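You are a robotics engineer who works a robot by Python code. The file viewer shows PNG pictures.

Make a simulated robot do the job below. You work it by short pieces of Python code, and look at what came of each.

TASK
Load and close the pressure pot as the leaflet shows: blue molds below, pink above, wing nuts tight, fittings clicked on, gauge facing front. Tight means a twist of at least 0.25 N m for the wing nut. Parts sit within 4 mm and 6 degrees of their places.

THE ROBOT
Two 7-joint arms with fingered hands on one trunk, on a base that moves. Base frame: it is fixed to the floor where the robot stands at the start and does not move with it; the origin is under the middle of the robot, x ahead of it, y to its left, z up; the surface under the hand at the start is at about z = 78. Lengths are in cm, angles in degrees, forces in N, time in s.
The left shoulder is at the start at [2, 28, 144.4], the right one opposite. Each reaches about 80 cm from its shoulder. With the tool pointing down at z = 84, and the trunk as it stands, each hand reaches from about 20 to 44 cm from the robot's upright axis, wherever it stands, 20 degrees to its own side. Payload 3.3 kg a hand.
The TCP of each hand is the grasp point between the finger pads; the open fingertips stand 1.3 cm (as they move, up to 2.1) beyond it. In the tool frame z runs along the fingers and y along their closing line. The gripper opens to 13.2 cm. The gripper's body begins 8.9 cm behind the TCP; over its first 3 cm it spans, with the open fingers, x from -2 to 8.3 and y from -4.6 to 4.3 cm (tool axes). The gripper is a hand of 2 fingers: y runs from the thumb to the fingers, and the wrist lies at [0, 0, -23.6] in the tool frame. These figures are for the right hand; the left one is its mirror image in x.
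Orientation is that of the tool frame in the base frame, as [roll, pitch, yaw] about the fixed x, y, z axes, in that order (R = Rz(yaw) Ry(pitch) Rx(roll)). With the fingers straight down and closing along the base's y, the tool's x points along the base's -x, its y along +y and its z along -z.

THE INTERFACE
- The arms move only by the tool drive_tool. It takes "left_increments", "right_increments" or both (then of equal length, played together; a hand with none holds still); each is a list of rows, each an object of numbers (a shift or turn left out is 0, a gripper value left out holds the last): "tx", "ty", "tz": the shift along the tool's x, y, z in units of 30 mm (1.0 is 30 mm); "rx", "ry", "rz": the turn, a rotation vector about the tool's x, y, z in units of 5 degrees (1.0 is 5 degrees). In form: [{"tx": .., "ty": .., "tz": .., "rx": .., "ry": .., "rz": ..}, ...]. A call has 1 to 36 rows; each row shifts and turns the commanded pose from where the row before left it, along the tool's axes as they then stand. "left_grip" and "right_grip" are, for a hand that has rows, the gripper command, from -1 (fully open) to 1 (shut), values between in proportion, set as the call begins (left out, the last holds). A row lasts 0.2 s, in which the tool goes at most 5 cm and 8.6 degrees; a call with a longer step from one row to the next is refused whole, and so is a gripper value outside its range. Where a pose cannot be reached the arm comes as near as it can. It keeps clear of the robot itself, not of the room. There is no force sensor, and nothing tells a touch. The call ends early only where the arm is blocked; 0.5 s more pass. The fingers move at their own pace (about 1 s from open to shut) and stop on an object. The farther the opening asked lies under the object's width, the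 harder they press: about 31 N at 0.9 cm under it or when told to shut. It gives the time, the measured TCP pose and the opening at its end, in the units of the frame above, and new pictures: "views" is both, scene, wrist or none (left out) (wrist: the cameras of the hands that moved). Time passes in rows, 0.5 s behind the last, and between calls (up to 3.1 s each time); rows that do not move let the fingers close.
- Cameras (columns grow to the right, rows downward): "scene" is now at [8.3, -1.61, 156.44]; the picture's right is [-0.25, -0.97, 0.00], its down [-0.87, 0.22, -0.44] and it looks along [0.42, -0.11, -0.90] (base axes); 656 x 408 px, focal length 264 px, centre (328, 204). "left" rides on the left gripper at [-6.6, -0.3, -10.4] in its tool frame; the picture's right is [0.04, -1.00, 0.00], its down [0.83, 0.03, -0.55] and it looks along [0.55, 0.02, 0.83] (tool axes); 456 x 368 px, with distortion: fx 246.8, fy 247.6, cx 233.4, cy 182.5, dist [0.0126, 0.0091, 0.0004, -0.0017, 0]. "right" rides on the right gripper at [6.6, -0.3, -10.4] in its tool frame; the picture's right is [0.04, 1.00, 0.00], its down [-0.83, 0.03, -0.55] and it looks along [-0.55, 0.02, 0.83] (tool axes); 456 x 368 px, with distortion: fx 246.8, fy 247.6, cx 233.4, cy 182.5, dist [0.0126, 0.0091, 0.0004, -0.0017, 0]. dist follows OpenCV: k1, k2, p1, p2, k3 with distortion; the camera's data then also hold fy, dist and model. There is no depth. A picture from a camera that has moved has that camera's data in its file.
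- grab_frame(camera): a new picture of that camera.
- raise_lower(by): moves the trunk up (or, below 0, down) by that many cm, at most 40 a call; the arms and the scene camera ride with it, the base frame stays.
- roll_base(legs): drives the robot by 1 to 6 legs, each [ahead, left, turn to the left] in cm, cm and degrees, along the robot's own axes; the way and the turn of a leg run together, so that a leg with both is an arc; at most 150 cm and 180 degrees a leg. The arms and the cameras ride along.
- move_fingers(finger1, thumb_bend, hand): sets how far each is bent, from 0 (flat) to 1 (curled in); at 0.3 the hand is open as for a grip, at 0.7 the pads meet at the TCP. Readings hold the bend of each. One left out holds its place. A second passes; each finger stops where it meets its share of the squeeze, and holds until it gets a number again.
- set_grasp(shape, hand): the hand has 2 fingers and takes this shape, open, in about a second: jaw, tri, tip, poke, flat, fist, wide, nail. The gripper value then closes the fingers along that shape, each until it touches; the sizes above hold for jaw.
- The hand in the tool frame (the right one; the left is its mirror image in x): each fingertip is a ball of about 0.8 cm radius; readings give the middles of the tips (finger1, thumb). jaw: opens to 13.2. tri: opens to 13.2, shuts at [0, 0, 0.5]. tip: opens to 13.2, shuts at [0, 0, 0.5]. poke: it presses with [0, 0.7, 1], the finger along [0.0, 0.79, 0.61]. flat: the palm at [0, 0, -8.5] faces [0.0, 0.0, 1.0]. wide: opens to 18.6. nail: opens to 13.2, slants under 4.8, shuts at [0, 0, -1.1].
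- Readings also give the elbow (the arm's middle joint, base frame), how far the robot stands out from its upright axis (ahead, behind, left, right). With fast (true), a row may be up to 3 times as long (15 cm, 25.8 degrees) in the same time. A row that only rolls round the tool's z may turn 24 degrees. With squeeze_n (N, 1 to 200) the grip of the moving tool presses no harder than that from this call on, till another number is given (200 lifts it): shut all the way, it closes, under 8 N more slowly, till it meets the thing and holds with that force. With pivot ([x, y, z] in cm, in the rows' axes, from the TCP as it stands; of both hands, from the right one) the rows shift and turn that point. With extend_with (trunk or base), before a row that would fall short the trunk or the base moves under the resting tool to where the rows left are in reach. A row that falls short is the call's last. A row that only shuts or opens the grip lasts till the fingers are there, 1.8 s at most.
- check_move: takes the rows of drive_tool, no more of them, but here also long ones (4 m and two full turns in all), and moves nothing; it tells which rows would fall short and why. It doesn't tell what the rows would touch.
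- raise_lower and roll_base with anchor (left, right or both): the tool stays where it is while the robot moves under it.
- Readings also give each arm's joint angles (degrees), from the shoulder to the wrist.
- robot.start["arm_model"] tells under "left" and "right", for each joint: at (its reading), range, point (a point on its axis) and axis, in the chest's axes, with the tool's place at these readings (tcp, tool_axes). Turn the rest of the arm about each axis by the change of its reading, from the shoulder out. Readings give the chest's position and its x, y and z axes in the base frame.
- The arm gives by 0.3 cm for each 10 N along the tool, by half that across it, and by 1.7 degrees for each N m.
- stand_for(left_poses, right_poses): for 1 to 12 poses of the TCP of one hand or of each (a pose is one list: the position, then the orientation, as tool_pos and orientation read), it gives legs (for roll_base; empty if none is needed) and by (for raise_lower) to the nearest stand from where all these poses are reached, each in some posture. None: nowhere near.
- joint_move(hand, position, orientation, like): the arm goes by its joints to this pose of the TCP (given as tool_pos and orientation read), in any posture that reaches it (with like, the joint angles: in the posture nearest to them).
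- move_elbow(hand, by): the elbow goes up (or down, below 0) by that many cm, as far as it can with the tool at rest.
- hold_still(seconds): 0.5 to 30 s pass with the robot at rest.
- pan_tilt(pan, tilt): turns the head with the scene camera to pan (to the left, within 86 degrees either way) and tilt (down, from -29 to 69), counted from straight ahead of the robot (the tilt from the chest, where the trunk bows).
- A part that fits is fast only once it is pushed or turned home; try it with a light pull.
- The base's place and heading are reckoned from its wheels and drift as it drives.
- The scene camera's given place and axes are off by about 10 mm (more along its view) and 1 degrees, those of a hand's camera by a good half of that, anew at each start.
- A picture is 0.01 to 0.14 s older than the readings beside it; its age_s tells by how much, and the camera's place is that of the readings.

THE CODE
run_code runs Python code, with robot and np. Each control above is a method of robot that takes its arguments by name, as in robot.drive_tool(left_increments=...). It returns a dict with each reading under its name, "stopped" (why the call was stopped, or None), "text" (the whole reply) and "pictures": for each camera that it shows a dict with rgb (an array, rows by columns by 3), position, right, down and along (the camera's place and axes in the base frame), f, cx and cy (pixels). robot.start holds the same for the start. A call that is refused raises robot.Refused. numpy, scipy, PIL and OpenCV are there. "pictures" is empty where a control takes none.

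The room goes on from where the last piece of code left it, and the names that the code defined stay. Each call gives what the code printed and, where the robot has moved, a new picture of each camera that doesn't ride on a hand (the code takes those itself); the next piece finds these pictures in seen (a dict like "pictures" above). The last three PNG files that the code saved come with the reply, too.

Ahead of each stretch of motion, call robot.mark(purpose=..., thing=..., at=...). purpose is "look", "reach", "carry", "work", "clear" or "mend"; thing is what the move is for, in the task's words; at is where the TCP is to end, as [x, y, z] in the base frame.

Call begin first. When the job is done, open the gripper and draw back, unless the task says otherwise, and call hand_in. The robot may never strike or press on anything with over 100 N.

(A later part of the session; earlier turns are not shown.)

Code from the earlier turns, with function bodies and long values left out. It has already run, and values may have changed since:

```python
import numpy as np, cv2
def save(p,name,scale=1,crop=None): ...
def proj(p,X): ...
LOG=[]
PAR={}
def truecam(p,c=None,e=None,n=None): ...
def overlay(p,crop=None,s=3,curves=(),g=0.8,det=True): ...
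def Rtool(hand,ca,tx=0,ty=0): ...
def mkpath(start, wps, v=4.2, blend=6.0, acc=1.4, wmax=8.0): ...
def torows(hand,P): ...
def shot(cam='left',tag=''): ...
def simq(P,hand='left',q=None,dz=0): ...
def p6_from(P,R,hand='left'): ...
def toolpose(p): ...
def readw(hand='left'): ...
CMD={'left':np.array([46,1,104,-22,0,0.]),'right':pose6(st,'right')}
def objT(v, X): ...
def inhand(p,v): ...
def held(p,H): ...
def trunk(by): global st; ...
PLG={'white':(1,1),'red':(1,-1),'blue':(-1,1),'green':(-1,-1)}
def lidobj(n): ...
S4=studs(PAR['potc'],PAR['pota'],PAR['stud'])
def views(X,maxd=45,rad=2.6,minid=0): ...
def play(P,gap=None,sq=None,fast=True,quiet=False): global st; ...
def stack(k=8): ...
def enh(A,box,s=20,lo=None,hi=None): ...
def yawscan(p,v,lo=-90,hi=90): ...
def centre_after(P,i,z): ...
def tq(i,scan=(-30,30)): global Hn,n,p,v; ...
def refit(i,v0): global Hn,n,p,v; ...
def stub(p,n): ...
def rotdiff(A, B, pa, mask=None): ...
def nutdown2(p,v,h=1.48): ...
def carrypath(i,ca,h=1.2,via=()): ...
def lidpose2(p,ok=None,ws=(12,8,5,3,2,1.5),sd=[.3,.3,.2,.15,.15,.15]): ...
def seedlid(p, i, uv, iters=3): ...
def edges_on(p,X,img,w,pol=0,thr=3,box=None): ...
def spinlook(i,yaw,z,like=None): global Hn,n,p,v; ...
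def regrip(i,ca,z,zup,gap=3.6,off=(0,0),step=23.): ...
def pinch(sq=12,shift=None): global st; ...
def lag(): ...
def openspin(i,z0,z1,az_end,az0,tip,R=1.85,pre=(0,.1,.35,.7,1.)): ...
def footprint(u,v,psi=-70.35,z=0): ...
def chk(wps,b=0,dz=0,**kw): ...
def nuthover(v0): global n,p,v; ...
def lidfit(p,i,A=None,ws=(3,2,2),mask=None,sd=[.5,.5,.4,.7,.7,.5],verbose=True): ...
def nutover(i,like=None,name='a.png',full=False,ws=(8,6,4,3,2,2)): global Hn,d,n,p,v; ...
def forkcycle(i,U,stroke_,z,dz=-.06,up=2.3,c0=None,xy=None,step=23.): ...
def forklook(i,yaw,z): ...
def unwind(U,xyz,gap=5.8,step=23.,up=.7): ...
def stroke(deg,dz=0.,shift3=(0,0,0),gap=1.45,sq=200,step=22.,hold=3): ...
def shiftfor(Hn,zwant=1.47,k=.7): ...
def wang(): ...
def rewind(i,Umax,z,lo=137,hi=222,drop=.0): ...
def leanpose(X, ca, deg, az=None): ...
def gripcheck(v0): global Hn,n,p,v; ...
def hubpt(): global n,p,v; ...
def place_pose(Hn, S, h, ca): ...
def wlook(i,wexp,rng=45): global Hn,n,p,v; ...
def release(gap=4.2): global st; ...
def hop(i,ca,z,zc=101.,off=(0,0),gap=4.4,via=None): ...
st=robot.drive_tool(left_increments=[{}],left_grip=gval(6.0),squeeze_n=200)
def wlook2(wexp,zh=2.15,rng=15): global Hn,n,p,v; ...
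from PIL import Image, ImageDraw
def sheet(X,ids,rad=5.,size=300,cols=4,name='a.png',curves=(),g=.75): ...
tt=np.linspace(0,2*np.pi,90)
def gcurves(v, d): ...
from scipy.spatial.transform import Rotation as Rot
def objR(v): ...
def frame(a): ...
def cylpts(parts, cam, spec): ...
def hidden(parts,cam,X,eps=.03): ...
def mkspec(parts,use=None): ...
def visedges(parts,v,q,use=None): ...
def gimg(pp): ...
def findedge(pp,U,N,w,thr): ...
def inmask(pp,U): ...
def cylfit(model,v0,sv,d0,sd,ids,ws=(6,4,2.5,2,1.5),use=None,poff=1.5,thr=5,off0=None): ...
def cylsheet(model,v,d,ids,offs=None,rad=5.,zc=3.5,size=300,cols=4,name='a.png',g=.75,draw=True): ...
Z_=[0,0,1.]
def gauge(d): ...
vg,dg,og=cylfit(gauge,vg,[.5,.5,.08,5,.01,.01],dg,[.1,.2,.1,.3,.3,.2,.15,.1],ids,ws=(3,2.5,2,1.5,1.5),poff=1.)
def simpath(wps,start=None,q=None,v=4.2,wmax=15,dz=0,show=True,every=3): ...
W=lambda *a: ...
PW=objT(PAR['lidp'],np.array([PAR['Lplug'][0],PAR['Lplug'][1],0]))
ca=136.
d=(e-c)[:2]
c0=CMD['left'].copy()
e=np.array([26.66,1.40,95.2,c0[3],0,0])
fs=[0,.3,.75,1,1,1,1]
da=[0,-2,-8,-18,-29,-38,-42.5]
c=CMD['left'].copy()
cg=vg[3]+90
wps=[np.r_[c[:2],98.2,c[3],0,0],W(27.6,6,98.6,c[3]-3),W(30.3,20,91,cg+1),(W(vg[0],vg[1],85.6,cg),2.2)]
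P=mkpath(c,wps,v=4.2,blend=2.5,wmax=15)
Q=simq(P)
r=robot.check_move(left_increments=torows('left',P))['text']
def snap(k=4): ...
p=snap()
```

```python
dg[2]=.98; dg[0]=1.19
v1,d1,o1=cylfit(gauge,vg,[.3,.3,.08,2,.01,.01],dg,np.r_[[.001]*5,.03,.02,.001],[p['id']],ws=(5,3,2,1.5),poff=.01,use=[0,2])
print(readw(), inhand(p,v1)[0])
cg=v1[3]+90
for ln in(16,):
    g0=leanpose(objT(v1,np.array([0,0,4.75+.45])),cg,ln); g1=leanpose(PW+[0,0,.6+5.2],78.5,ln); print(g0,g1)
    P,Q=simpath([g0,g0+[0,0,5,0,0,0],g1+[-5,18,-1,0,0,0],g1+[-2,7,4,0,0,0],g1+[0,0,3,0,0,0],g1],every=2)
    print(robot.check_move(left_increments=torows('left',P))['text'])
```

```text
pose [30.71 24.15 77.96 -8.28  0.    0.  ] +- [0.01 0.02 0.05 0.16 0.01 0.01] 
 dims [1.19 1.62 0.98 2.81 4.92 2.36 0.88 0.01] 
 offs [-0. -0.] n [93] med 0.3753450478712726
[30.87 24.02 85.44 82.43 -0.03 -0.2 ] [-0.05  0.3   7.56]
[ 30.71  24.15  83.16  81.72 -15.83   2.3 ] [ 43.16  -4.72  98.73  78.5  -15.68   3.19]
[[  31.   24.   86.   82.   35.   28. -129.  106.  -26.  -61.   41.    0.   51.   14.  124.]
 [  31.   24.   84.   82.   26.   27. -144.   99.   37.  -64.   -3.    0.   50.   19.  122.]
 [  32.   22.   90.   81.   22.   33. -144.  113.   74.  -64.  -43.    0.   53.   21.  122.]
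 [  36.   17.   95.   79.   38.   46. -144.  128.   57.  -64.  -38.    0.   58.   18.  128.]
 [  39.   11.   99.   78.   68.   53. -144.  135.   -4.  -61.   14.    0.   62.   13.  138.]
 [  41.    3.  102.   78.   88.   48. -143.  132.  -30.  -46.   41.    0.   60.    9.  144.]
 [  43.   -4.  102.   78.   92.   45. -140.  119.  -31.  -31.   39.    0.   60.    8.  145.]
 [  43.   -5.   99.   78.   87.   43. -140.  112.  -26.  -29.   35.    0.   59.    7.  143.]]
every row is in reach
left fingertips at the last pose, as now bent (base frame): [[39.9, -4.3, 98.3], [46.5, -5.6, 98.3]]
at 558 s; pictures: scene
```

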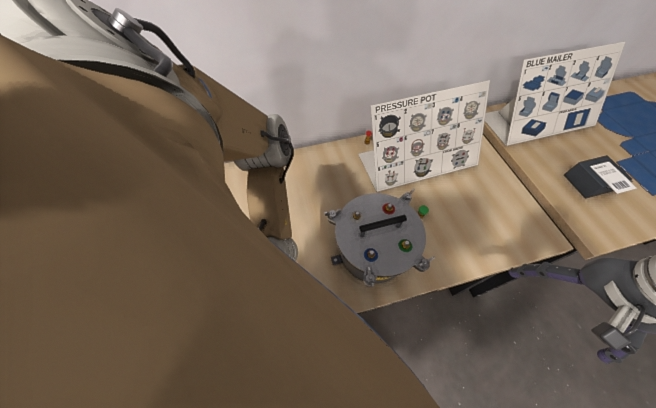

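```python
def gripose(X,ca,ln,az=None,yoff=.08):
    g=leanpose(np.array(X,float),ca,ln,az); R=Rtool('left',*g[3:]); g[:3]-=R@[0,yoff,.47]; return g
g0=gripose(objT(v1,np.array([0,0,4.75])),cg,13); err=readw()[:3]-CMD['left'][:3]; g0[:2]-=err[:2]*.5; g0[2]+=.1; print(g0)
P=mkpath(CMD['left'],[g0],v=2.2,blend=1,wmax=4); print(len(P)); Q=simq(P); print(np.round(Q[:,4:12]))
play(P,gap=3.3)
p=snap(); v2,d2,o2=cylfit(gauge,v1,[.3,.3,.1,2,.01,.01],d1,np.r_[[.001]*5,.02,.02,.001],[p['id']],ws=(5,3,2,1.5),poff=.01,use=[0,2])
P_,R_=toolpose(p); print('pinch point in hand',(objT(v2,np.array([0,0,4.75]))-P_)@R_,readw())
cylsheet(gauge,v2,d2,[p['id']],size=900,cols=1,rad=4)
```

```text
[ 30.78  24.22  83.27  81.72 -12.86   1.87]
9
[[  35.   28. -129.  106.  -26.  -61.   41.    0.]
 [  36.   27. -132.  106.  -22.  -62.   40.    0.]
 [  37.   26. -137.  105.  -15.  -63.   38.    0.]
 [  37.   23. -142.  104.   -7.  -64.   37.    0.]
 [  36.   24. -144.  103.    2.  -65.   29.    0.]
 [  32.   25. -144.  102.   14.  -65.   18.    0.]
 [  29.   26. -144.  100.   25.  -64.    8.    0.]
 [  26.   27. -144.   98.   34.  -64.    0.    0.]
 [  25.   27. -144.   97.   37.  -63.   -3.    0.]]
rows 8 t 2.5 stopped None gap 3.24 q7 -0.9 read-cmd [-0.01 -0.09  0.02 -0.2  -0.27  0.19]
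pose [30.63 23.97 77.95 -8.44 -0.    0.  ] +- [0.01 0.02 0.02 0.16 0.01 0.01] 
 dims [1.19 1.62 0.98 2.81 4.92 2.38 0.88 0.01] 
 offs [-0.  0.] n [115] med 0.34337242427647
pinch point in hand [-0.06  0.18  0.62] [ 30.78  24.13  83.29  81.52 -13.14   2.07]
at 560 s; pictures: scene, a.png
```

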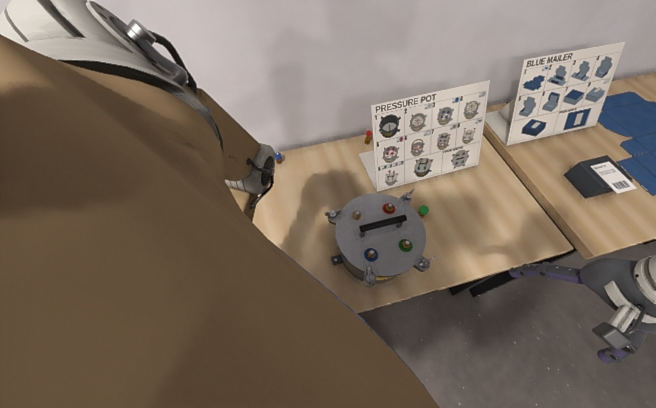

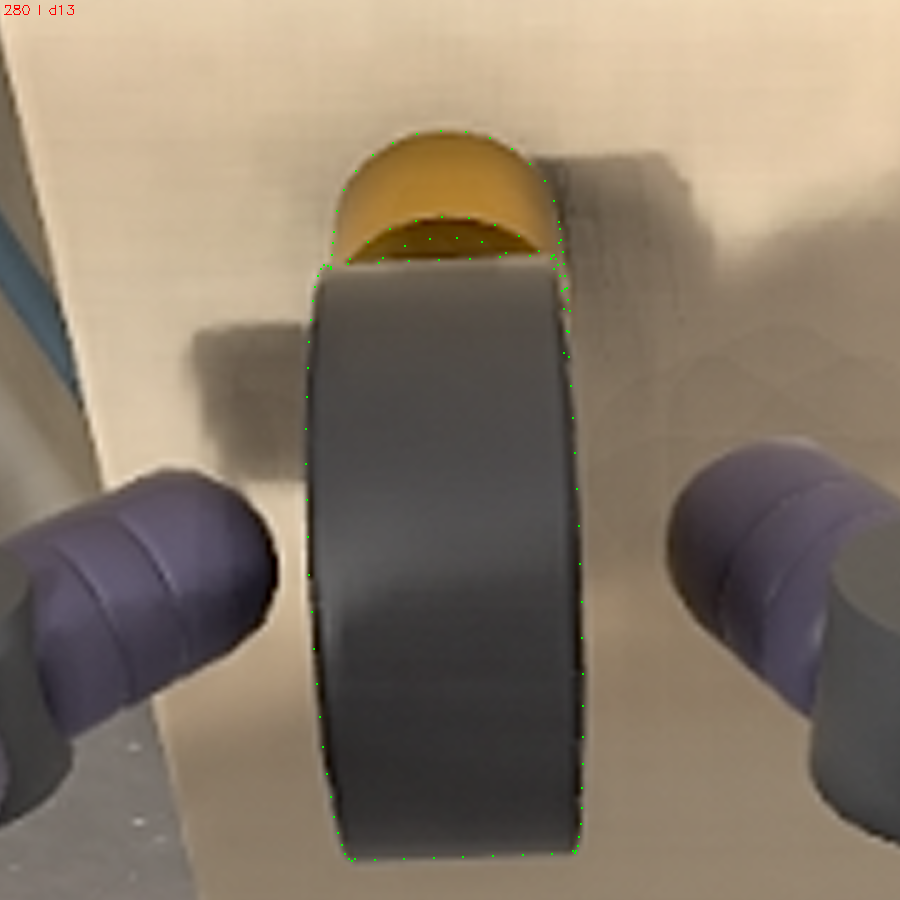

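```python
R=Rtool('left',*CMD['left'][3:]); c0=CMD['left'].copy(); e=c0.copy(); e[:3]+=R@[-.03,.16,.08]
play(np.array([c0,e])); pinch(200)
p=snap(); v3,d3,o3=cylfit(gauge,v2,[.3,.3,.1,3,2,2],d2,np.r_[[.001]*5,.01,.01,.001],[p['id']],ws=(4,3,2,1.5),poff=.01,use=[0,2])
P_,R_=toolpose(p); print('pinch point in hand',(objT(v3,np.array([0,0,4.75]))-P_)@R_,readw(),st['left_fingertips'])
cylsheet(gauge,v3,d3,[p['id']],size=900,cols=1,rad=4)
```

```text
rows 1 t 0.6 stopped None gap 3.24 q7 -2.3 read-cmd [-0.   -0.11 -0.17 -0.2  -0.18  0.18]
pinch gap 1.45 562.0
pose [30.51 24.07 77.99 -7.46 -0.36 -0.6 ] +- [0.01 0.02 0.03 0.15 0.26 0.08] 
 dims [1.19 1.62 0.98 2.81 4.92 2.39 0.87 0.01] 
 offs [-0.  0.] n [114] med 0.3534563832477661
pinch point in hand [0.   0.15 0.42] [ 30.62  24.09  83.01  81.52 -13.14   2.07] [[0.0, 1.45, 0.38], [-0.06, -1.28, 0.41]]
at 562 s; pictures: scene, a.png
```

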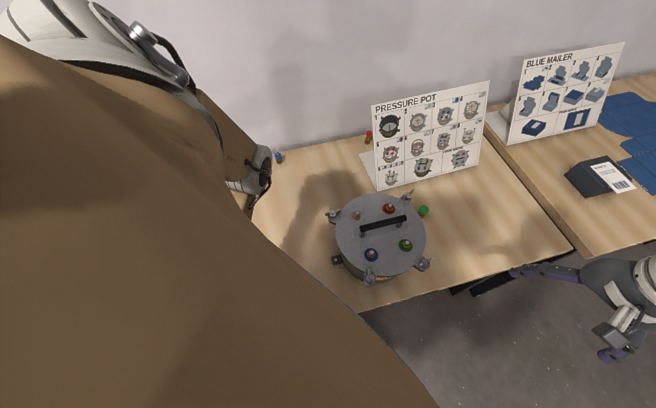

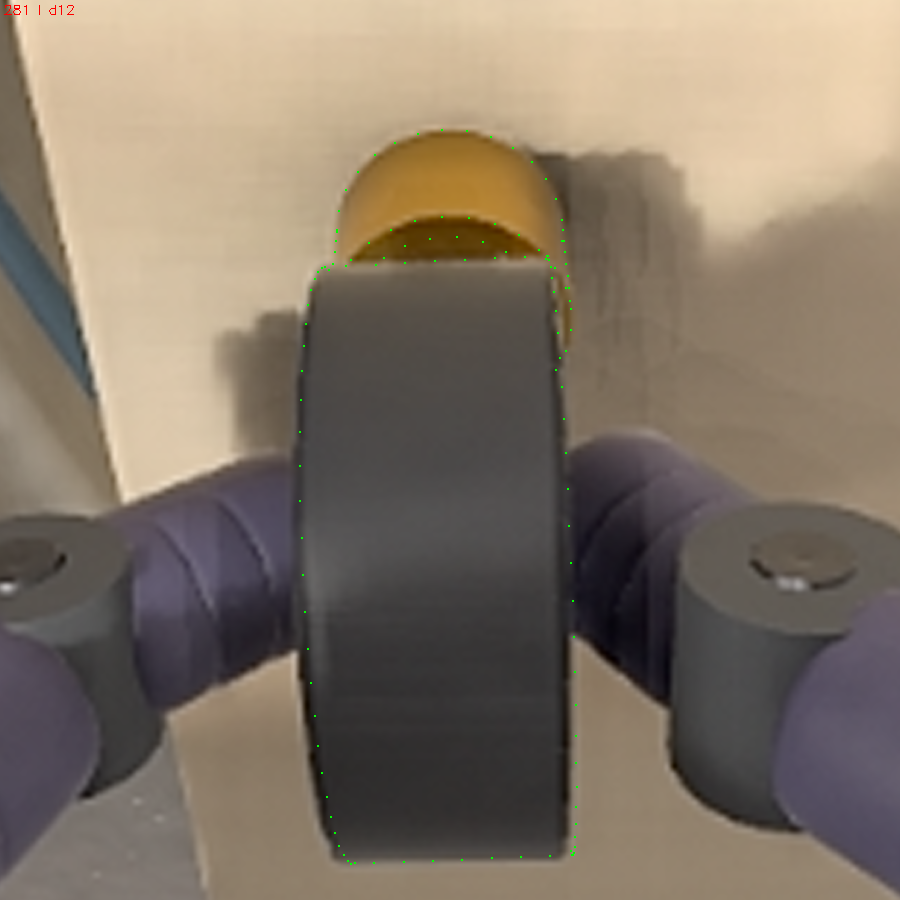

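```python
HG=inhand(p,v3); print(HG)
def seatpose(H,S,h,ca): return place_pose(H,S,h,ca)
ca1=CMD['left'][3]+(PAR['lidp'][3]-v3[3])
g1=seatpose(HG,PW,3.0,ca1); print(g1)
c=CMD['left'].copy()
wps=[c+[0,0,3.5,0,0,0],np.r_[35,17,95,g1[3:]],np.r_[39.5,8.5,102.2,g1[3:]],np.r_[g1[:2]+[-.6,2.4],102.4,g1[3:]],(g1,1.8)]
P=mkpath(c,wps,v=4.0,blend=3,wmax=10); Q=simq(P); print(np.round(np.c_[P[:,:4],Q[:,4:12],Q[:,13:16]],0))
r=robot.check_move(left_increments=torows('left',P))['text']; print(r); assert 'every row' in r
robot.mark(purpose='carry',thing='gauge',at=[float(x) for x in g1[:3]-[0,0,2.4]])
play(P)
p=snap(); vh=held(p,HG); print(vh)
L=lidobj('lidp'); save(overlay(p,None,2,g=.8,det=False,curves=[visedges(gauge(d3),vh,truecam(p))[1],L['white'](tt),L['rim'](np.linspace(0,6.283,200))]),'a.png')
```

```text
(array([-1.06,  0.1 ,  5.05]), array([[-0.02, -0.97,  0.22],
       [-1.  ,  0.02,  0.01],
       [-0.02, -0.22, -0.97]]))
[ 43.33  -4.66 101.09  77.67 -12.43   3.41]
[[  31.   24.   83.   82.   25.   26. -144.   96.   36.  -63.   -2.    0.   50.   19.  121.]
 [  31.   24.   84.   82.   25.   27. -144.   99.   41.  -64.   -7.    0.   50.   19.  121.]
 [  31.   24.   87.   81.   25.   30. -144.  106.   50.  -66.  -18.    0.   51.   19.  122.]
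 [  32.   22.   89.   80.   29.   34. -144.  114.   54.  -67.  -26.    0.   54.   19.  124.]
 [  33.   20.   92.   79.   35.   40. -144.  122.   50.  -67.  -28.    0.   56.   17.  126.]
 [  35.   17.   95.   78.   42.   48. -140.  129.   32.  -68.  -19.    0.   59.   17.  130.]
 [  36.   14.   97.   78.   56.   50. -138.  134.   -3.  -66.   11.    0.   60.   14.  134.]
 [  38.   12.   99.   78.   71.   47. -141.  136.  -24.  -61.   35.    0.   60.   10.  138.]
 [  39.    9.  102.   78.   82.   47. -143.  138.  -33.  -53.   44.    0.   60.    9.  141.]
 [  40.    5.  102.   78.   88.   48. -141.  134.  -36.  -44.   45.    0.   60.    9.  144.]
 [  42.    2.  102.   78.   91.   47. -140.  128.  -36.  -36.   43.    0.   60.    8.  145.]
 [  43.   -2.  102.   78.   92.   46. -139.  121.  -36.  -29.   41.    0.   60.    8.  145.]
 [  43.   -4.  102.   78.   92.   45. -138.  116.  -35.  -25.   39.    0.   59.    7.  145.]
 [  43.   -5.  101.   78.   91.   44. -138.  113.  -34.  -24.   38.    0.   59.    7.  145.]]
every row is in reach
left fingertips at the last pose, as now bent (base frame): [[41.9, -4.4, 100.8], [44.6, -5.0, 100.7]]
rows 13 t 3.1 stopped None gap 1.46 q7 30.3 read-cmd [ 0.13 -0.01 -0.21 -0.22  0.18  0.03]
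[ 43.3   -4.81  95.88 -11.56   0.11  -0.15]
at 565 s; pictures: scene, a.png
```

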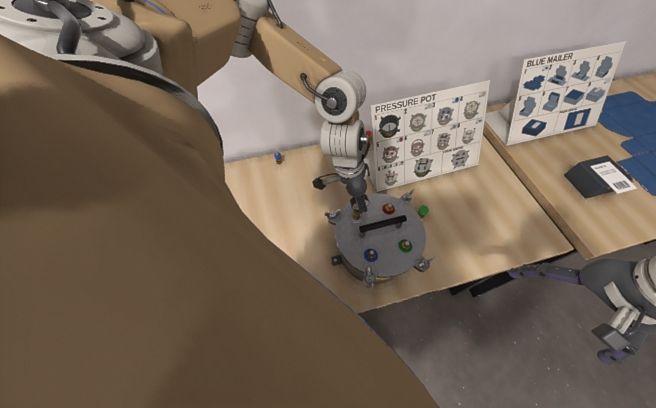

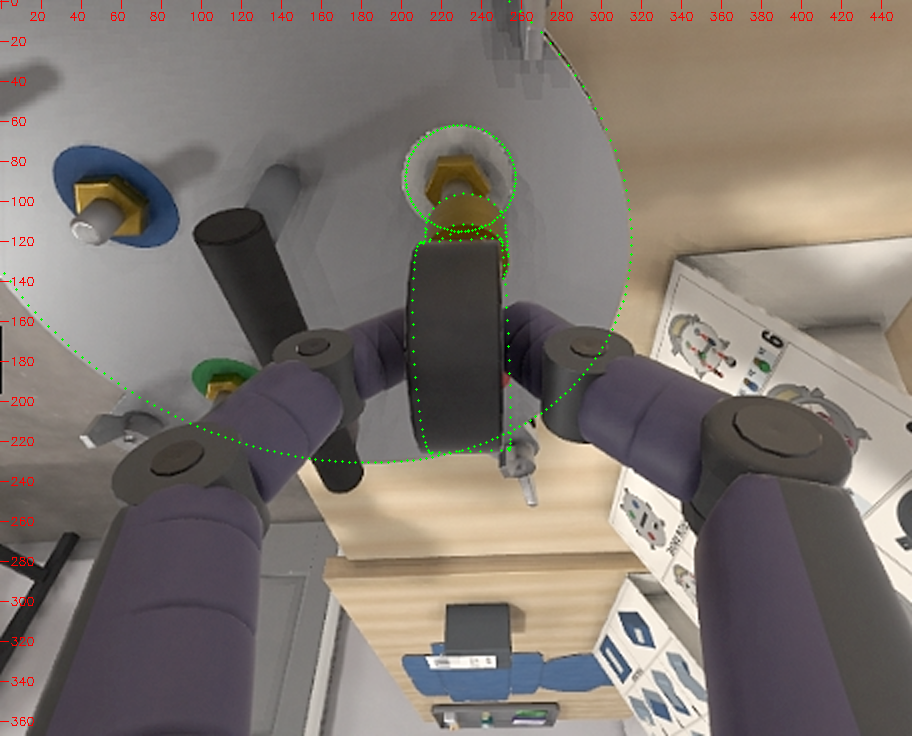

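```python
PL={k:objT(PAR['lidp'],np.array([sx*5.8,sy*4.8,0])) for k,(sx,sy) in PLG.items()}; print(PL)
out=[]
for k in PL:
    V=views(PL[k]+[0,0,1],22,minid=135); out+=[(d,i,k) for d,i,u in V[:40:8]]
print(out)
ims=[]
def crop3(i,X,rad=2.4,size=300,g=.75):
    pp=LOG[i]; q=truecam(pp); u=proj(q,np.array(X,float)); d=(np.array(X)-q['position'])@q['along']; r=rad*q['f']/d; s=size/(2*r); M=np.array([[s,0,size/2-s*u[0]],[0,s,size/2-s*u[1]]])
    im=cv2.warpAffine((255*(pp.get('A',pp['rgb']).astype(float)/255)**g).astype(np.uint8),M,(size,size),flags=cv2.INTER_CUBIC); cv2.putText(im,'%d d%.0f'%(i,d),(3,14),cv2.FONT_HERSHEY_SIMPLEX,.45,(255,0,0),1); return im
ims=[crop3(i,PL[k]+[0,0,1]) for d,i,k in out][:20]
while len(ims)%5: ims.append(ims[0]*0)
Image.fromarray(np.vstack([np.hstack(ims[k:k+5]) for k in range(0,len(ims),5)])).save('a.png')
```

```text
{'white': array([43.16, -4.72, 92.93]), 'red': array([ 41.25, -14.13,  92.93]), 'blue': array([31.79, -2.41, 92.94]), 'green': array([ 29.88, -11.81,  92.93])}
[(np.float64(10.668948359810665), 223, 'white'), (np.float64(13.9537408541189), 226, 'white'), (np.float64(16.137748555238623), 238, 'white'), (np.float64(19.7100139644), 218, 'white'), (np.float64(11.694967785168076), 156, 'red'), (np.float64(15.556727381390276), 171, 'red'), (np.float64(16.496808364854495), 167, 'red'), (np.float64(12.498205445676303), 140, 'blue'), (np.float64(17.417282516447184), 276, 'blue'), (np.float64(10.14042231905635), 250, 'green'), (np.float64(11.416118017692913), 254, 'green'), (np.float64(21.341108248972397), 264, 'green')]
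at 565 s; pictures: a.png
```

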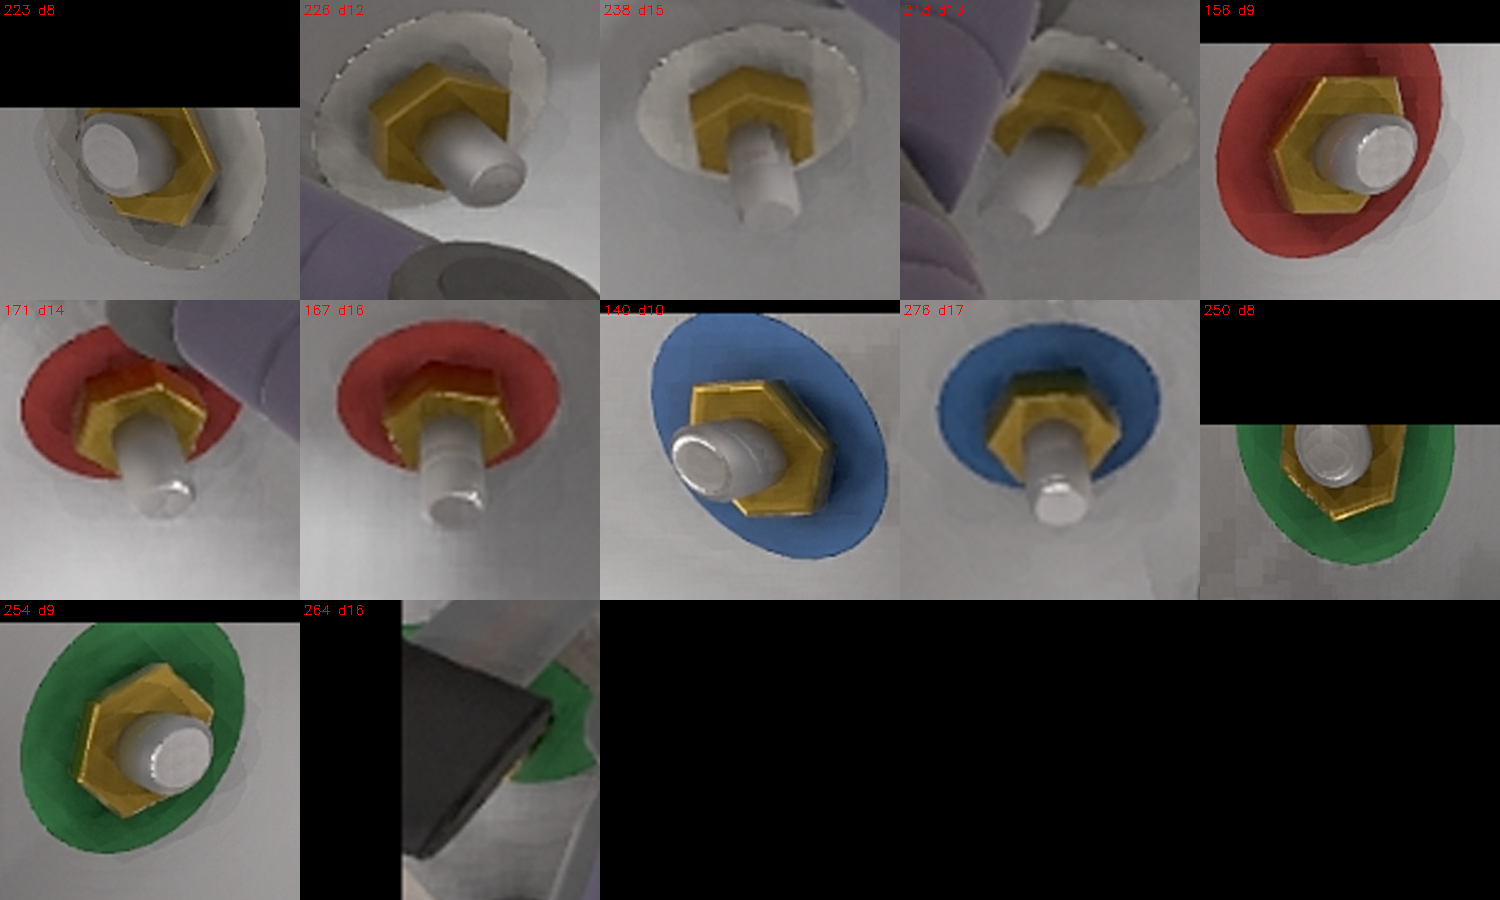

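```python
class PartList(list): extra=None; use=None
_cyl0=cylpts; _spec0=mkspec
def cylpts(parts,cam,spec):
    X,T=_cyl0(parts,cam,spec); ex=getattr(parts,'extra',None)
    if ex is not None:
        m=spec[:,0]<0; j=spec[m,2].astype(int); X[m]=ex[0][j]; T[m]=ex[1][j]
    return X,T
def mkspec(parts,use=None):
    if getattr(parts,'use',None) is not None: use=parts.use
    S=_spec0(parts,use).reshape(-1,3); ex=getattr(parts,'extra',None)
    if getattr(parts,'drop',None):
        for i,k in parts.drop: S=S[~((S[:,0]==i)&(S[:,1]==k))]
    return S if ex is None else np.r_[S,np.c_[np.full(len(ex[0]),-1),np.zeros(len(ex[0])),np.arange(len(ex[0]))]]
def ring(c,r,n):
    t=np.arange(n)*2*np.pi/n; return np.array(c)+r*np.c_[np.cos(t),np.sin(t),0*t],np.c_[-np.sin(t),np.cos(t),0*t]
def hexring(c,r,a0,n=5):
    t=np.radians(a0+60*np.arange(7)); V=np.array(c)+r*np.c_[np.cos(t),np.sin(t),0*t]; f=np.linspace(.15,.85,n)[:,None]
    return np.concatenate([a+(b-a)*f for a,b in zip(V[:-1],V[1:])]),np.concatenate([np.tile((b-a)/r,(n,1)) for a,b in zip(V[:-1],V[1:])])
def plugparts(d,cs):  # disc r, hex r, hex h, hex angle, pin r, pin shoulder h, tip r, tip h
    P=PartList(); E=[]; P.use=[]; P.drop=[]
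    for c in cs:
        c=np.r_[c,0.]; P+=[(c+[0,0,d[2]/2],Z_,d[1]*.9,d[2]/2),(c+[0,0,(d[2]+d[5])/2],Z_,d[4],(d[5]-d[2])/2)]; P.use.append(len(P)-1); P.drop+=[(len(P)-1,0),(len(P)-1,1)]
        E+=[ring(c+[0,0,.02],d[0],60),hexring(c+[0,0,d[2]],d[1],d[3]),ring(c+[0,0,d[7]],d[6],14)]
    P.extra=(np.concatenate([e[0] for e in E]),np.concatenate([e[1] for e in E])); return P
plug1=lambda d:plugparts(d,[(0,0)])
dp=np.array([1.85,1.08,.55,0,.5,1.95,.36,2.15]); RES=[]
for k,ids in(('red',[156,167,171]),('blue',[140,276]),('green',[254]),('white',[226,238])):
    v0=np.r_[PL[k],PAR['lidp'][3],0,0]
    if k=='red': cylsheet(plug1,v0,dp,ids,rad=2.4,zc=1,cols=3,size=400,name='b.png')
```

```text
at 565 s; pictures: b.png
```

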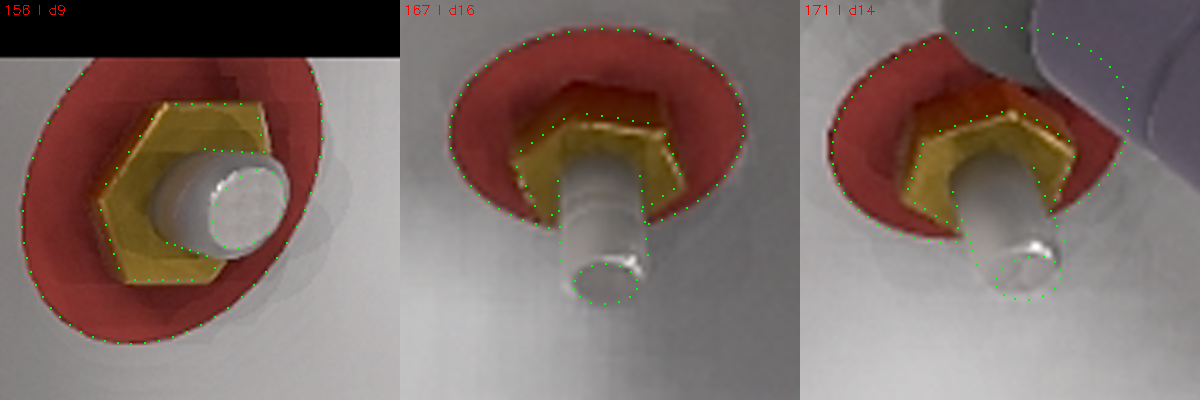

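```python
for k,ids in(('red',[156,167]),('blue',[140,276]),('green',[254]),('white',[226,238])):
    v0=np.r_[PL[k],PAR['lidp'][3],0,0]; vv,dd,oo=cylfit(plug1,v0,[.1,.1,.1,.01,.5,.5],dp,[.005,.05,.1,2,.05,.01,.05,.15],ids,ws=(3,2,1.5,1.5),poff=2.,thr=3); RES.append(dd)
dp=np.median(RES,0); print(dp)
```

```text
pose [ 41.22 -14.14  92.97 -11.51   0.04   0.07] +- [0.04 0.04 0.05 0.01 0.23 0.22] 
 dims [1.85 1.1  0.69 0.57 0.49 1.95 0.39 2.17] 
 offs [ 0.1  0.1 -0.3 -0.5] n [95, 103] med 0.221777502699189
pose [ 31.74  -2.44  93.   -11.51  -0.07  -0.01] +- [0.05 0.03 0.05 0.01 0.17 0.21] 
 dims [1.85 1.09 0.68 0.46 0.5  1.95 0.37 2.13] 
 offs [-0.7  0.6  1.7  0.2] n [100, 103] med 0.25126993729048996
pose [ 29.88 -11.76  93.02 -11.51   0.06  -0.15] +- [0.04 0.05 0.05 0.01 0.35 0.31] 
 dims [1.85 1.09 0.7  1.47 0.49 1.95 0.4  2.16] 
 offs [-0.1  0.2] n [99] med 0.2679345086985766
pose [ 43.23  -4.76  93.04 -11.51   0.26  -0.06] +- [0.05 0.05 0.05 0.01 0.23 0.26] 
 dims [ 1.85  1.07  0.69 -0.63  0.5   1.95  0.38  2.11] 
 offs [ 0.4 -0.5  0.2  0.4] n [103, 100] med 0.3861505433601153
[1.85 1.09 0.69 0.51 0.49 1.95 0.39 2.14]
at 565 s; pictures: none, as the robot has not moved
```

```python
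dp=np.array([1.85,1.09,.7,0,.5,1.98,.385,2.15]); print(PAR['Lrim'])
def lidmodel(keys):
    def m(d):
        P=plugparts(dp,[(PLG[k][0]*5.8,PLG[k][1]*4.8) for k in keys]); X,T=ring([0,0,0],PAR['Lrim'][0],240); az=np.degrees(np.arctan2(X[:,1],X[:,0])); ok=np.abs((az[:,None]-np.array([55.02,-55.02,148.01,-148.01])+180)%360-180).min(1)>14
        P.extra=(np.r_[P.extra[0],X[ok]],np.r_[P.extra[1],T[ok]]); P+=[([0,0,4.48],[0,1.,0],.95,6.2),([0,4.9,2],Z_,.7,2),([0,-4.9,2],Z_,.7,2)]; return P
    return m
FPOLY=[(0,368),(0,300),(52,235),(58,212),(133,162),(203,146),(258,146),(320,160),(428,198),(456,300),(456,368)]
def silh(parts,v,q,shape,grow=2):
    m=np.zeros(shape,np.uint8)
    for c,a,r,h in parts:
        b1,b2=frame(a); X=np.concatenate([np.array(c)+s*h*np.array(a,float)+r*(np.outer(np.cos(tt),b1)+np.outer(np.sin(tt),b2)) for s in(-1,1)])
        cv2.fillConvexPoly(m,cv2.convexHull(np.round(proj(q,objT(v,X))).astype(np.int32)),1)
    return cv2.dilate(m,np.ones((2*grow+1,)*2,np.uint8))>0
def fmask(poly=FPOLY):
    m=np.zeros((368,456),np.uint8); cv2.fillPoly(m,[np.array(poly)],1); return m>0
def measure(p,model,d,H,key,keys,sv=[.2,.2,.2,2,2,2],use=None,ws=(4,3,2,1.5),poly=FPOLY,exo=None,zc=2.,rad=3.2,vl0=None):
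    p.pop('ex',None)
    if exo is not None: p['ex']=exo
    vo,_,_=cylfit(model,held(p,H),sv,d,np.full(len(d),1e-3),[p['id']],ws=ws,poff=.01,use=use,thr=3)
    p['ex']=fmask(poly)|silh(model(d),vo,truecam(p),(368,456))
    lm=lidmodel(keys); vl,_,_=cylfit(lm,PAR['lidp'].copy() if vl0 is None else vl0,[.3,.3,.3,.6,.4,.4],np.zeros(1),[1e-3],[p['id']],ws=(4,3,2,1.5),poff=.01,thr=2.5)
    o,R=objR(vl); S=objT(vl,np.array([PLG[key][0]*5.8,PLG[key][1]*4.8,0])); oo,Ro=objR(vo); rel=(oo-S); ax=Ro[:,2]-R[:,2]
    print('>> foot - plug (world)',np.round(rel,3),'along plug axis: lateral',np.round(rel-R[:,2]*(rel@R[:,2]),3),'tilt vec deg',np.round(np.degrees(ax[:2]),2),'yaw diff %.1f'%(vo[3]-vl[3]),'read-cmd',readw()-CMD['left'])
    q=truecam(p); Xl=visedges(lm(None),vl,q)[1]; Xl=Xl[inmask(p,proj(q,Xl))]; u=proj(q,objT(vo,np.array([0,0,zc]))); qq=dict(p); qq['rgb']=p['A'].astype(np.uint8)
    save(overlay(qq,(int(u[0])-60,int(u[1])-70,int(u[0])+60,int(u[1])+(130 if model is gauge else 90)),6,curves=[Xl,visedges(model(d),vo,q,use)[1]],g=.7,det=False),'a.png')
    return vo,vl,S,inhand(p,vo)
dgg=d3.copy()
vo,vl,S,HG2=measure(p,gauge,dgg,HG,'white',['white','blue','green'],use=[0,2]); print(HG2)
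```

```text
[12.2   0.76]
pose [ 43.33  -4.8   95.96 -12.02  -0.46  -1.58] +- [0.01 0.01 0.02 0.14 0.19 0.09] 
 dims [1.19 1.62 0.98 2.81 4.92 2.39 0.87 0.01] 
 offs [ 0. -0.] n [124] med 0.4160710281526172
pose [ 36.41  -8.18  93.03 -11.64   0.05  -0.01] +- [0.01 0.   0.01 0.04 0.12 0.06] 
 dims [-0.] 
 offs [-0.  0.] n [222] med 0.3413453493285977
>> foot - plug (world) [ 0.27 -0.15  2.92] along plug axis: lateral [ 0.27 -0.15 -0.  ] tilt vec deg [-1.57  0.52] yaw diff -0.4 read-cmd [ 0.13 -0.01 -0.21 -0.22  0.18  0.03]
(array([-1.06,  0.06,  4.97]), array([[-0.  , -0.98,  0.22],
       [-1.  ,  0.01,  0.04],
       [-0.04, -0.22, -0.98]]))
at 565 s; pictures: a.png
```

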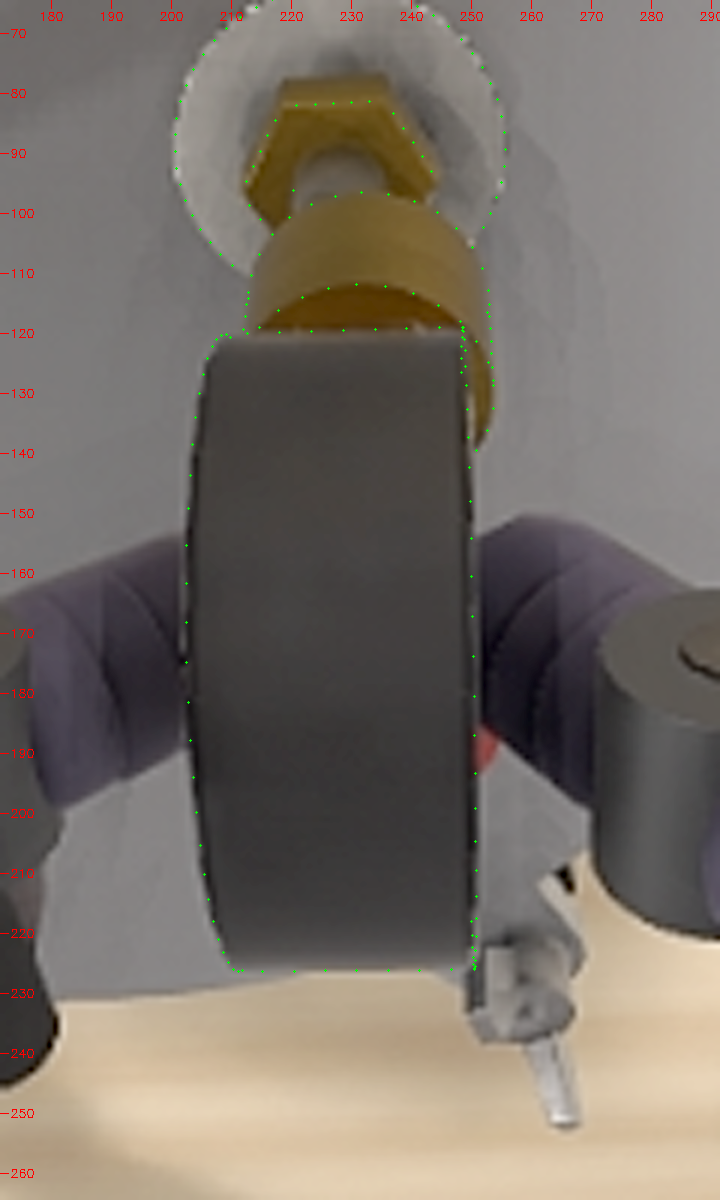

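```python
def correct(vo,vl,S,h,kt=1.,kyaw=0.,kl=1.):
    oo,Ro=objR(vo); _,R=objR(vl); w=np.cross(Ro[:,2],R[:,2])*kt+np.radians(vl[3]-vo[3])*kyaw*R[:,2]; D=Rot.from_rotvec(w).as_matrix()
    c=CMD['left']; rel=oo-S; lat=rel-R[:,2]*(rel@R[:,2]); T=S+h*R[:,2]+lat*(1-kl)
    e=p6_from(T+D@(c[:3]-oo),D@Rtool('left',*c[3:])); e[3]=c[3]+(e[3]-c[3]+180)%360-180; return e
c0=CMD['left'].copy(); e=correct(vo,vl,S,2.33,kyaw=1); print(c0,e)
play(np.array([c0,c0+(e-c0)*[.6,.6,.4,.6,.6,.6],e]))
p=snap(); vo,vl,S,HG2=measure(p,gauge,dgg,HG2,'white',['white','blue','green'],use=[0,2],vl0=vl)
```

```text
[ 43.33  -4.66 101.09  77.67 -12.43   3.41] [ 43.2   -4.55 100.49  78.24 -11.95   4.87]
rows 2 t 0.9 stopped None gap 1.46 q7 28.9 read-cmd [ 0.11 -0.15 -0.17 -0.05 -0.06 -0.24]
pose [ 42.98  -4.56  95.31 -11.26  -0.03  -0.18] +- [0.01 0.01 0.02 0.14 0.19 0.09] 
 dims [1.19 1.62 0.98 2.81 4.92 2.39 0.87 0.01] 
 offs [ 0. -0.] n [127] med 0.4618241650244814
pose [ 36.41  -8.06  93.   -11.57   0.06   0.02] +- [0.01 0.   0.01 0.05 0.13 0.06] 
 dims [-0.] 
 offs [-0.  0.] n [209] med 0.3906899778336486
>> foot - plug (world) [-0.07 -0.04  2.31] along plug axis: lateral [-0.08 -0.04 -0.  ] tilt vec deg [-0.2   0.09] yaw diff 0.3 read-cmd [ 0.11 -0.15 -0.17 -0.05 -0.06 -0.24]
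at 566 s; pictures: scene, a.png
```

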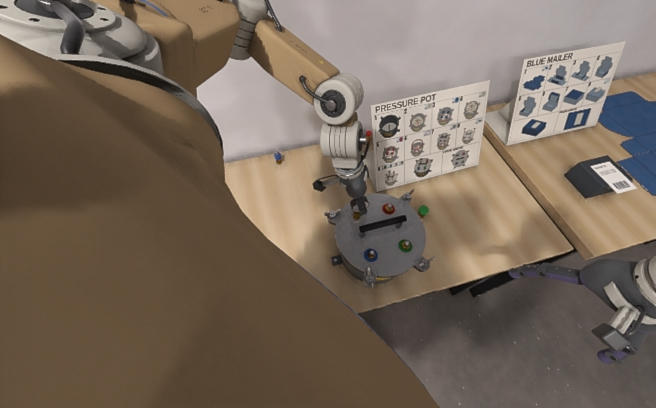

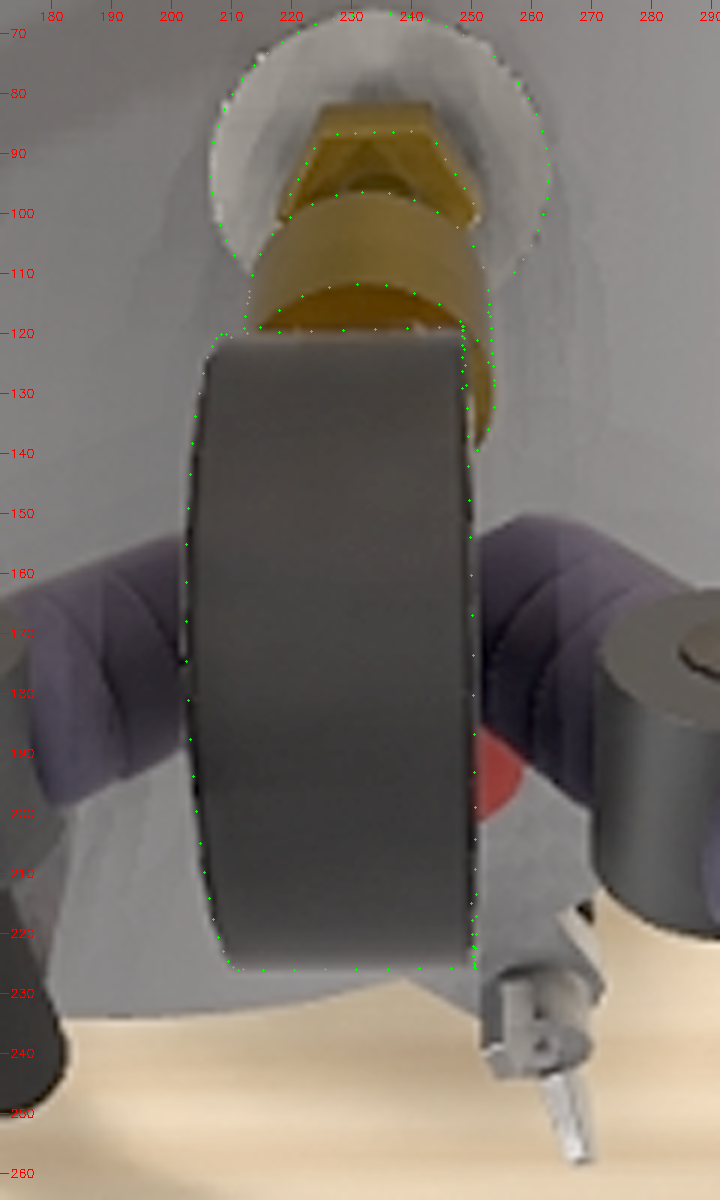

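```python
c0=CMD['left'].copy(); e=correct(vo,vl,S,1.35,kt=0,kl=.7); print(e-c0)
play(np.array([c0,c0+(e-c0)*[1,1,.2,1,1,1],c0+(e-c0)*[1,1,.6,1,1,1],e]))
p=snap(); vo,vl,S,HG3=measure(p,gauge,dgg,HG2,'white',['white','blue','green'],use=[0,2],vl0=vl); print(HG3[0])
```

```text
[ 0.05  0.03 -0.96  0.    0.    0.  ]
rows 3 t 1.6 stopped None gap 1.45 q7 27.5 read-cmd [-0.03 -0.2  -0.01  0.11  0.2   0.07]
pose [ 42.96  -4.7   94.5  -11.7    0.69  -0.99] +- [0.01 0.01 0.02 0.13 0.19 0.08] 
 dims [1.19 1.62 0.98 2.81 4.92 2.39 0.87 0.01] 
 offs [ 0. -0.] n [146] med 0.5377783571651347
pose [ 36.36  -8.25  93.05 -11.59   0.15   0.18] +- [0.01 0.   0.01 0.05 0.14 0.06] 
 dims [0.] 
 offs [-0.  0.] n [192] med 0.37123562179990083
>> foot - plug (world) [-0.04  0.01  1.46] along plug axis: lateral [-0.05  0.01  0.  ] tilt vec deg [-1.17 -0.53] yaw diff -0.1 read-cmd [-0.03 -0.2  -0.01  0.11  0.2   0.07]
[-1.12 -0.03  4.99]
at 568 s; pictures: scene, a.png
```

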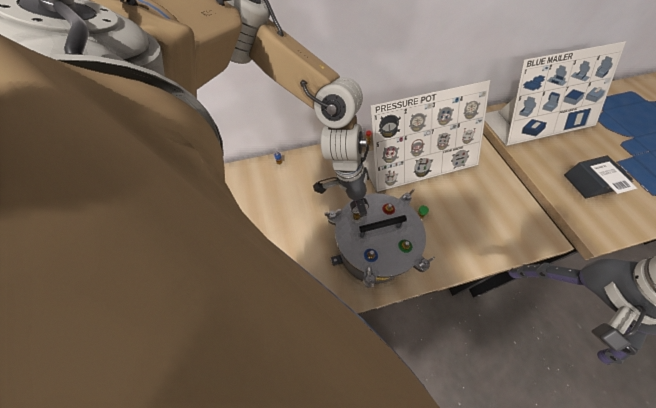

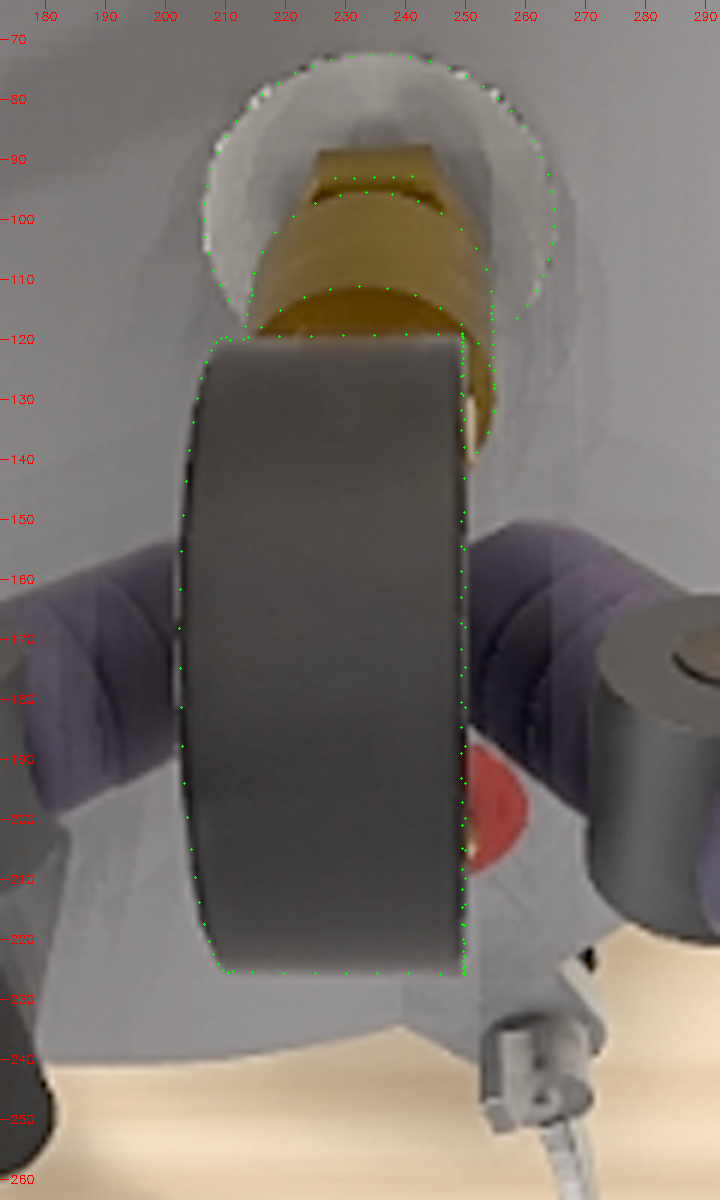

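```python
robot.mark(purpose='work',thing='gauge',at=[43.3,-4.5,98.5])
c0=CMD['left'].copy(); e=c0+[.12,.04,-1.12,0,0,0]
play(np.array([c0,c0+(e-c0)*[.7,.7,.25,1,1,1],c0+(e-c0)*[1,1,.55,1,1,1],c0+(e-c0)*[1,1,.82,1,1,1],e]))
p=snap(); vo,vl,S,HG3=measure(p,gauge,dgg,HG3,'white',['white','blue','green'],use=[0,2],vl0=vl); print(HG3[0],st['left_fingertips'],st['chest position'])
```

```text
rows 4 t 1.0 stopped None gap 1.45 q7 25.7 read-cmd [-0.05 -0.17  0.35  0.11  0.    0.11]
pose [ 43.11  -4.78  93.79 -11.69  -0.14   0.18] +- [0.01 0.01 0.02 0.14 0.18 0.09] 
 dims [1.19 1.62 0.98 2.81 4.92 2.39 0.87 0.01] 
 offs [-0.  0.] n [123] med 0.4707402471721115
pose [ 36.46  -8.31  93.07 -11.59   0.01   0.06] +- [0.01 0.   0.01 0.05 0.13 0.07] 
 dims [-0.] 
 offs [-0.  0.] n [181] med 0.37363598812529725
>> foot - plug (world) [-0.   -0.01  0.72] along plug axis: lateral [-0. -0.  0.] tilt vec deg [0.12 0.14] yaw diff -0.1 read-cmd [-0.05 -0.17  0.35  0.11  0.    0.11]
[-1.04  0.05  4.94] [[0.0, 1.45, 0.38], [0.0, -1.15, 0.41]] [9.34, 23.8, 146.57]
at 569 s; pictures: scene, a.png
```

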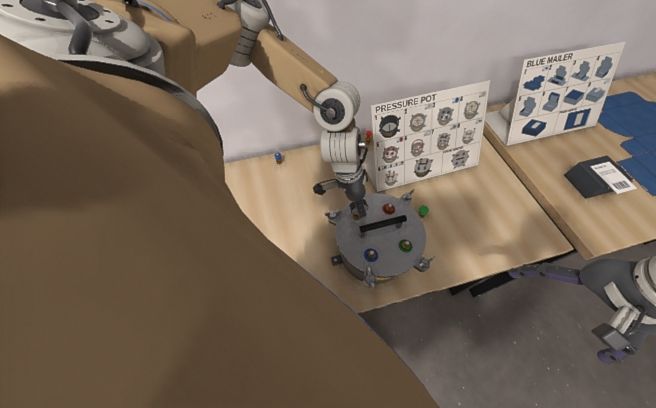

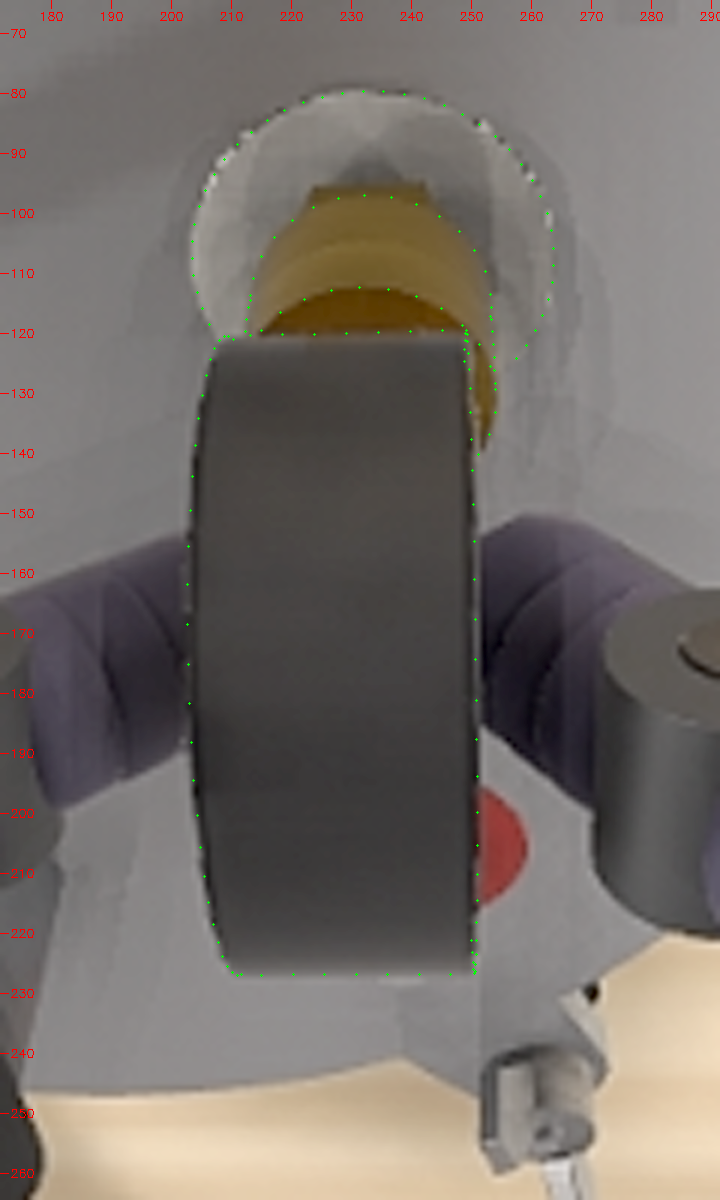

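```python
c0=CMD['left'].copy(); e=c0+[0,0,.85,0,0,0]
play(np.array([c0,c0+(e-c0)*.5,e]))
p=snap(); vo,vl,S,HG3=measure(p,gauge,dgg,HG3,'white',['white','blue','green'],use=[0,2],vl0=vl); print(HG3[0],st['left_fingertips'],st['chest position'])
```

```text
rows 2 t 0.6 stopped None gap 1.37 q7 26.4 read-cmd [-0.12 -0.08 -0.3   0.09  0.44  0.23]
pose [ 43.03  -4.62  93.71 -11.69   0.     0.1 ] +- [0.01 0.01 0.02 0.14 0.18 0.09] 
 dims [1.19 1.62 0.98 2.81 4.92 2.39 0.87 0.01] 
 offs [-0. -0.] n [123] med 0.37062454037744474
pose [ 36.38  -8.16  93.01 -11.63  -0.05   0.08] +- [0.01 0.   0.01 0.05 0.14 0.07] 
 dims [-0.] 
 offs [-0.  0.] n [182] med 0.3381292789501793
>> foot - plug (world) [0.   0.01 0.71] along plug axis: lateral [ 0.    0.01 -0.  ] tilt vec deg [ 0.02 -0.05] yaw diff -0.1 read-cmd [-0.12 -0.08 -0.3   0.09  0.44  0.23]
[-1.04  0.01  5.09] [[0.0, 1.45, 0.38], [0.0, -1.15, 0.41]] [9.52, 23.46, 146.63]
at 569 s; pictures: scene, a.png
```

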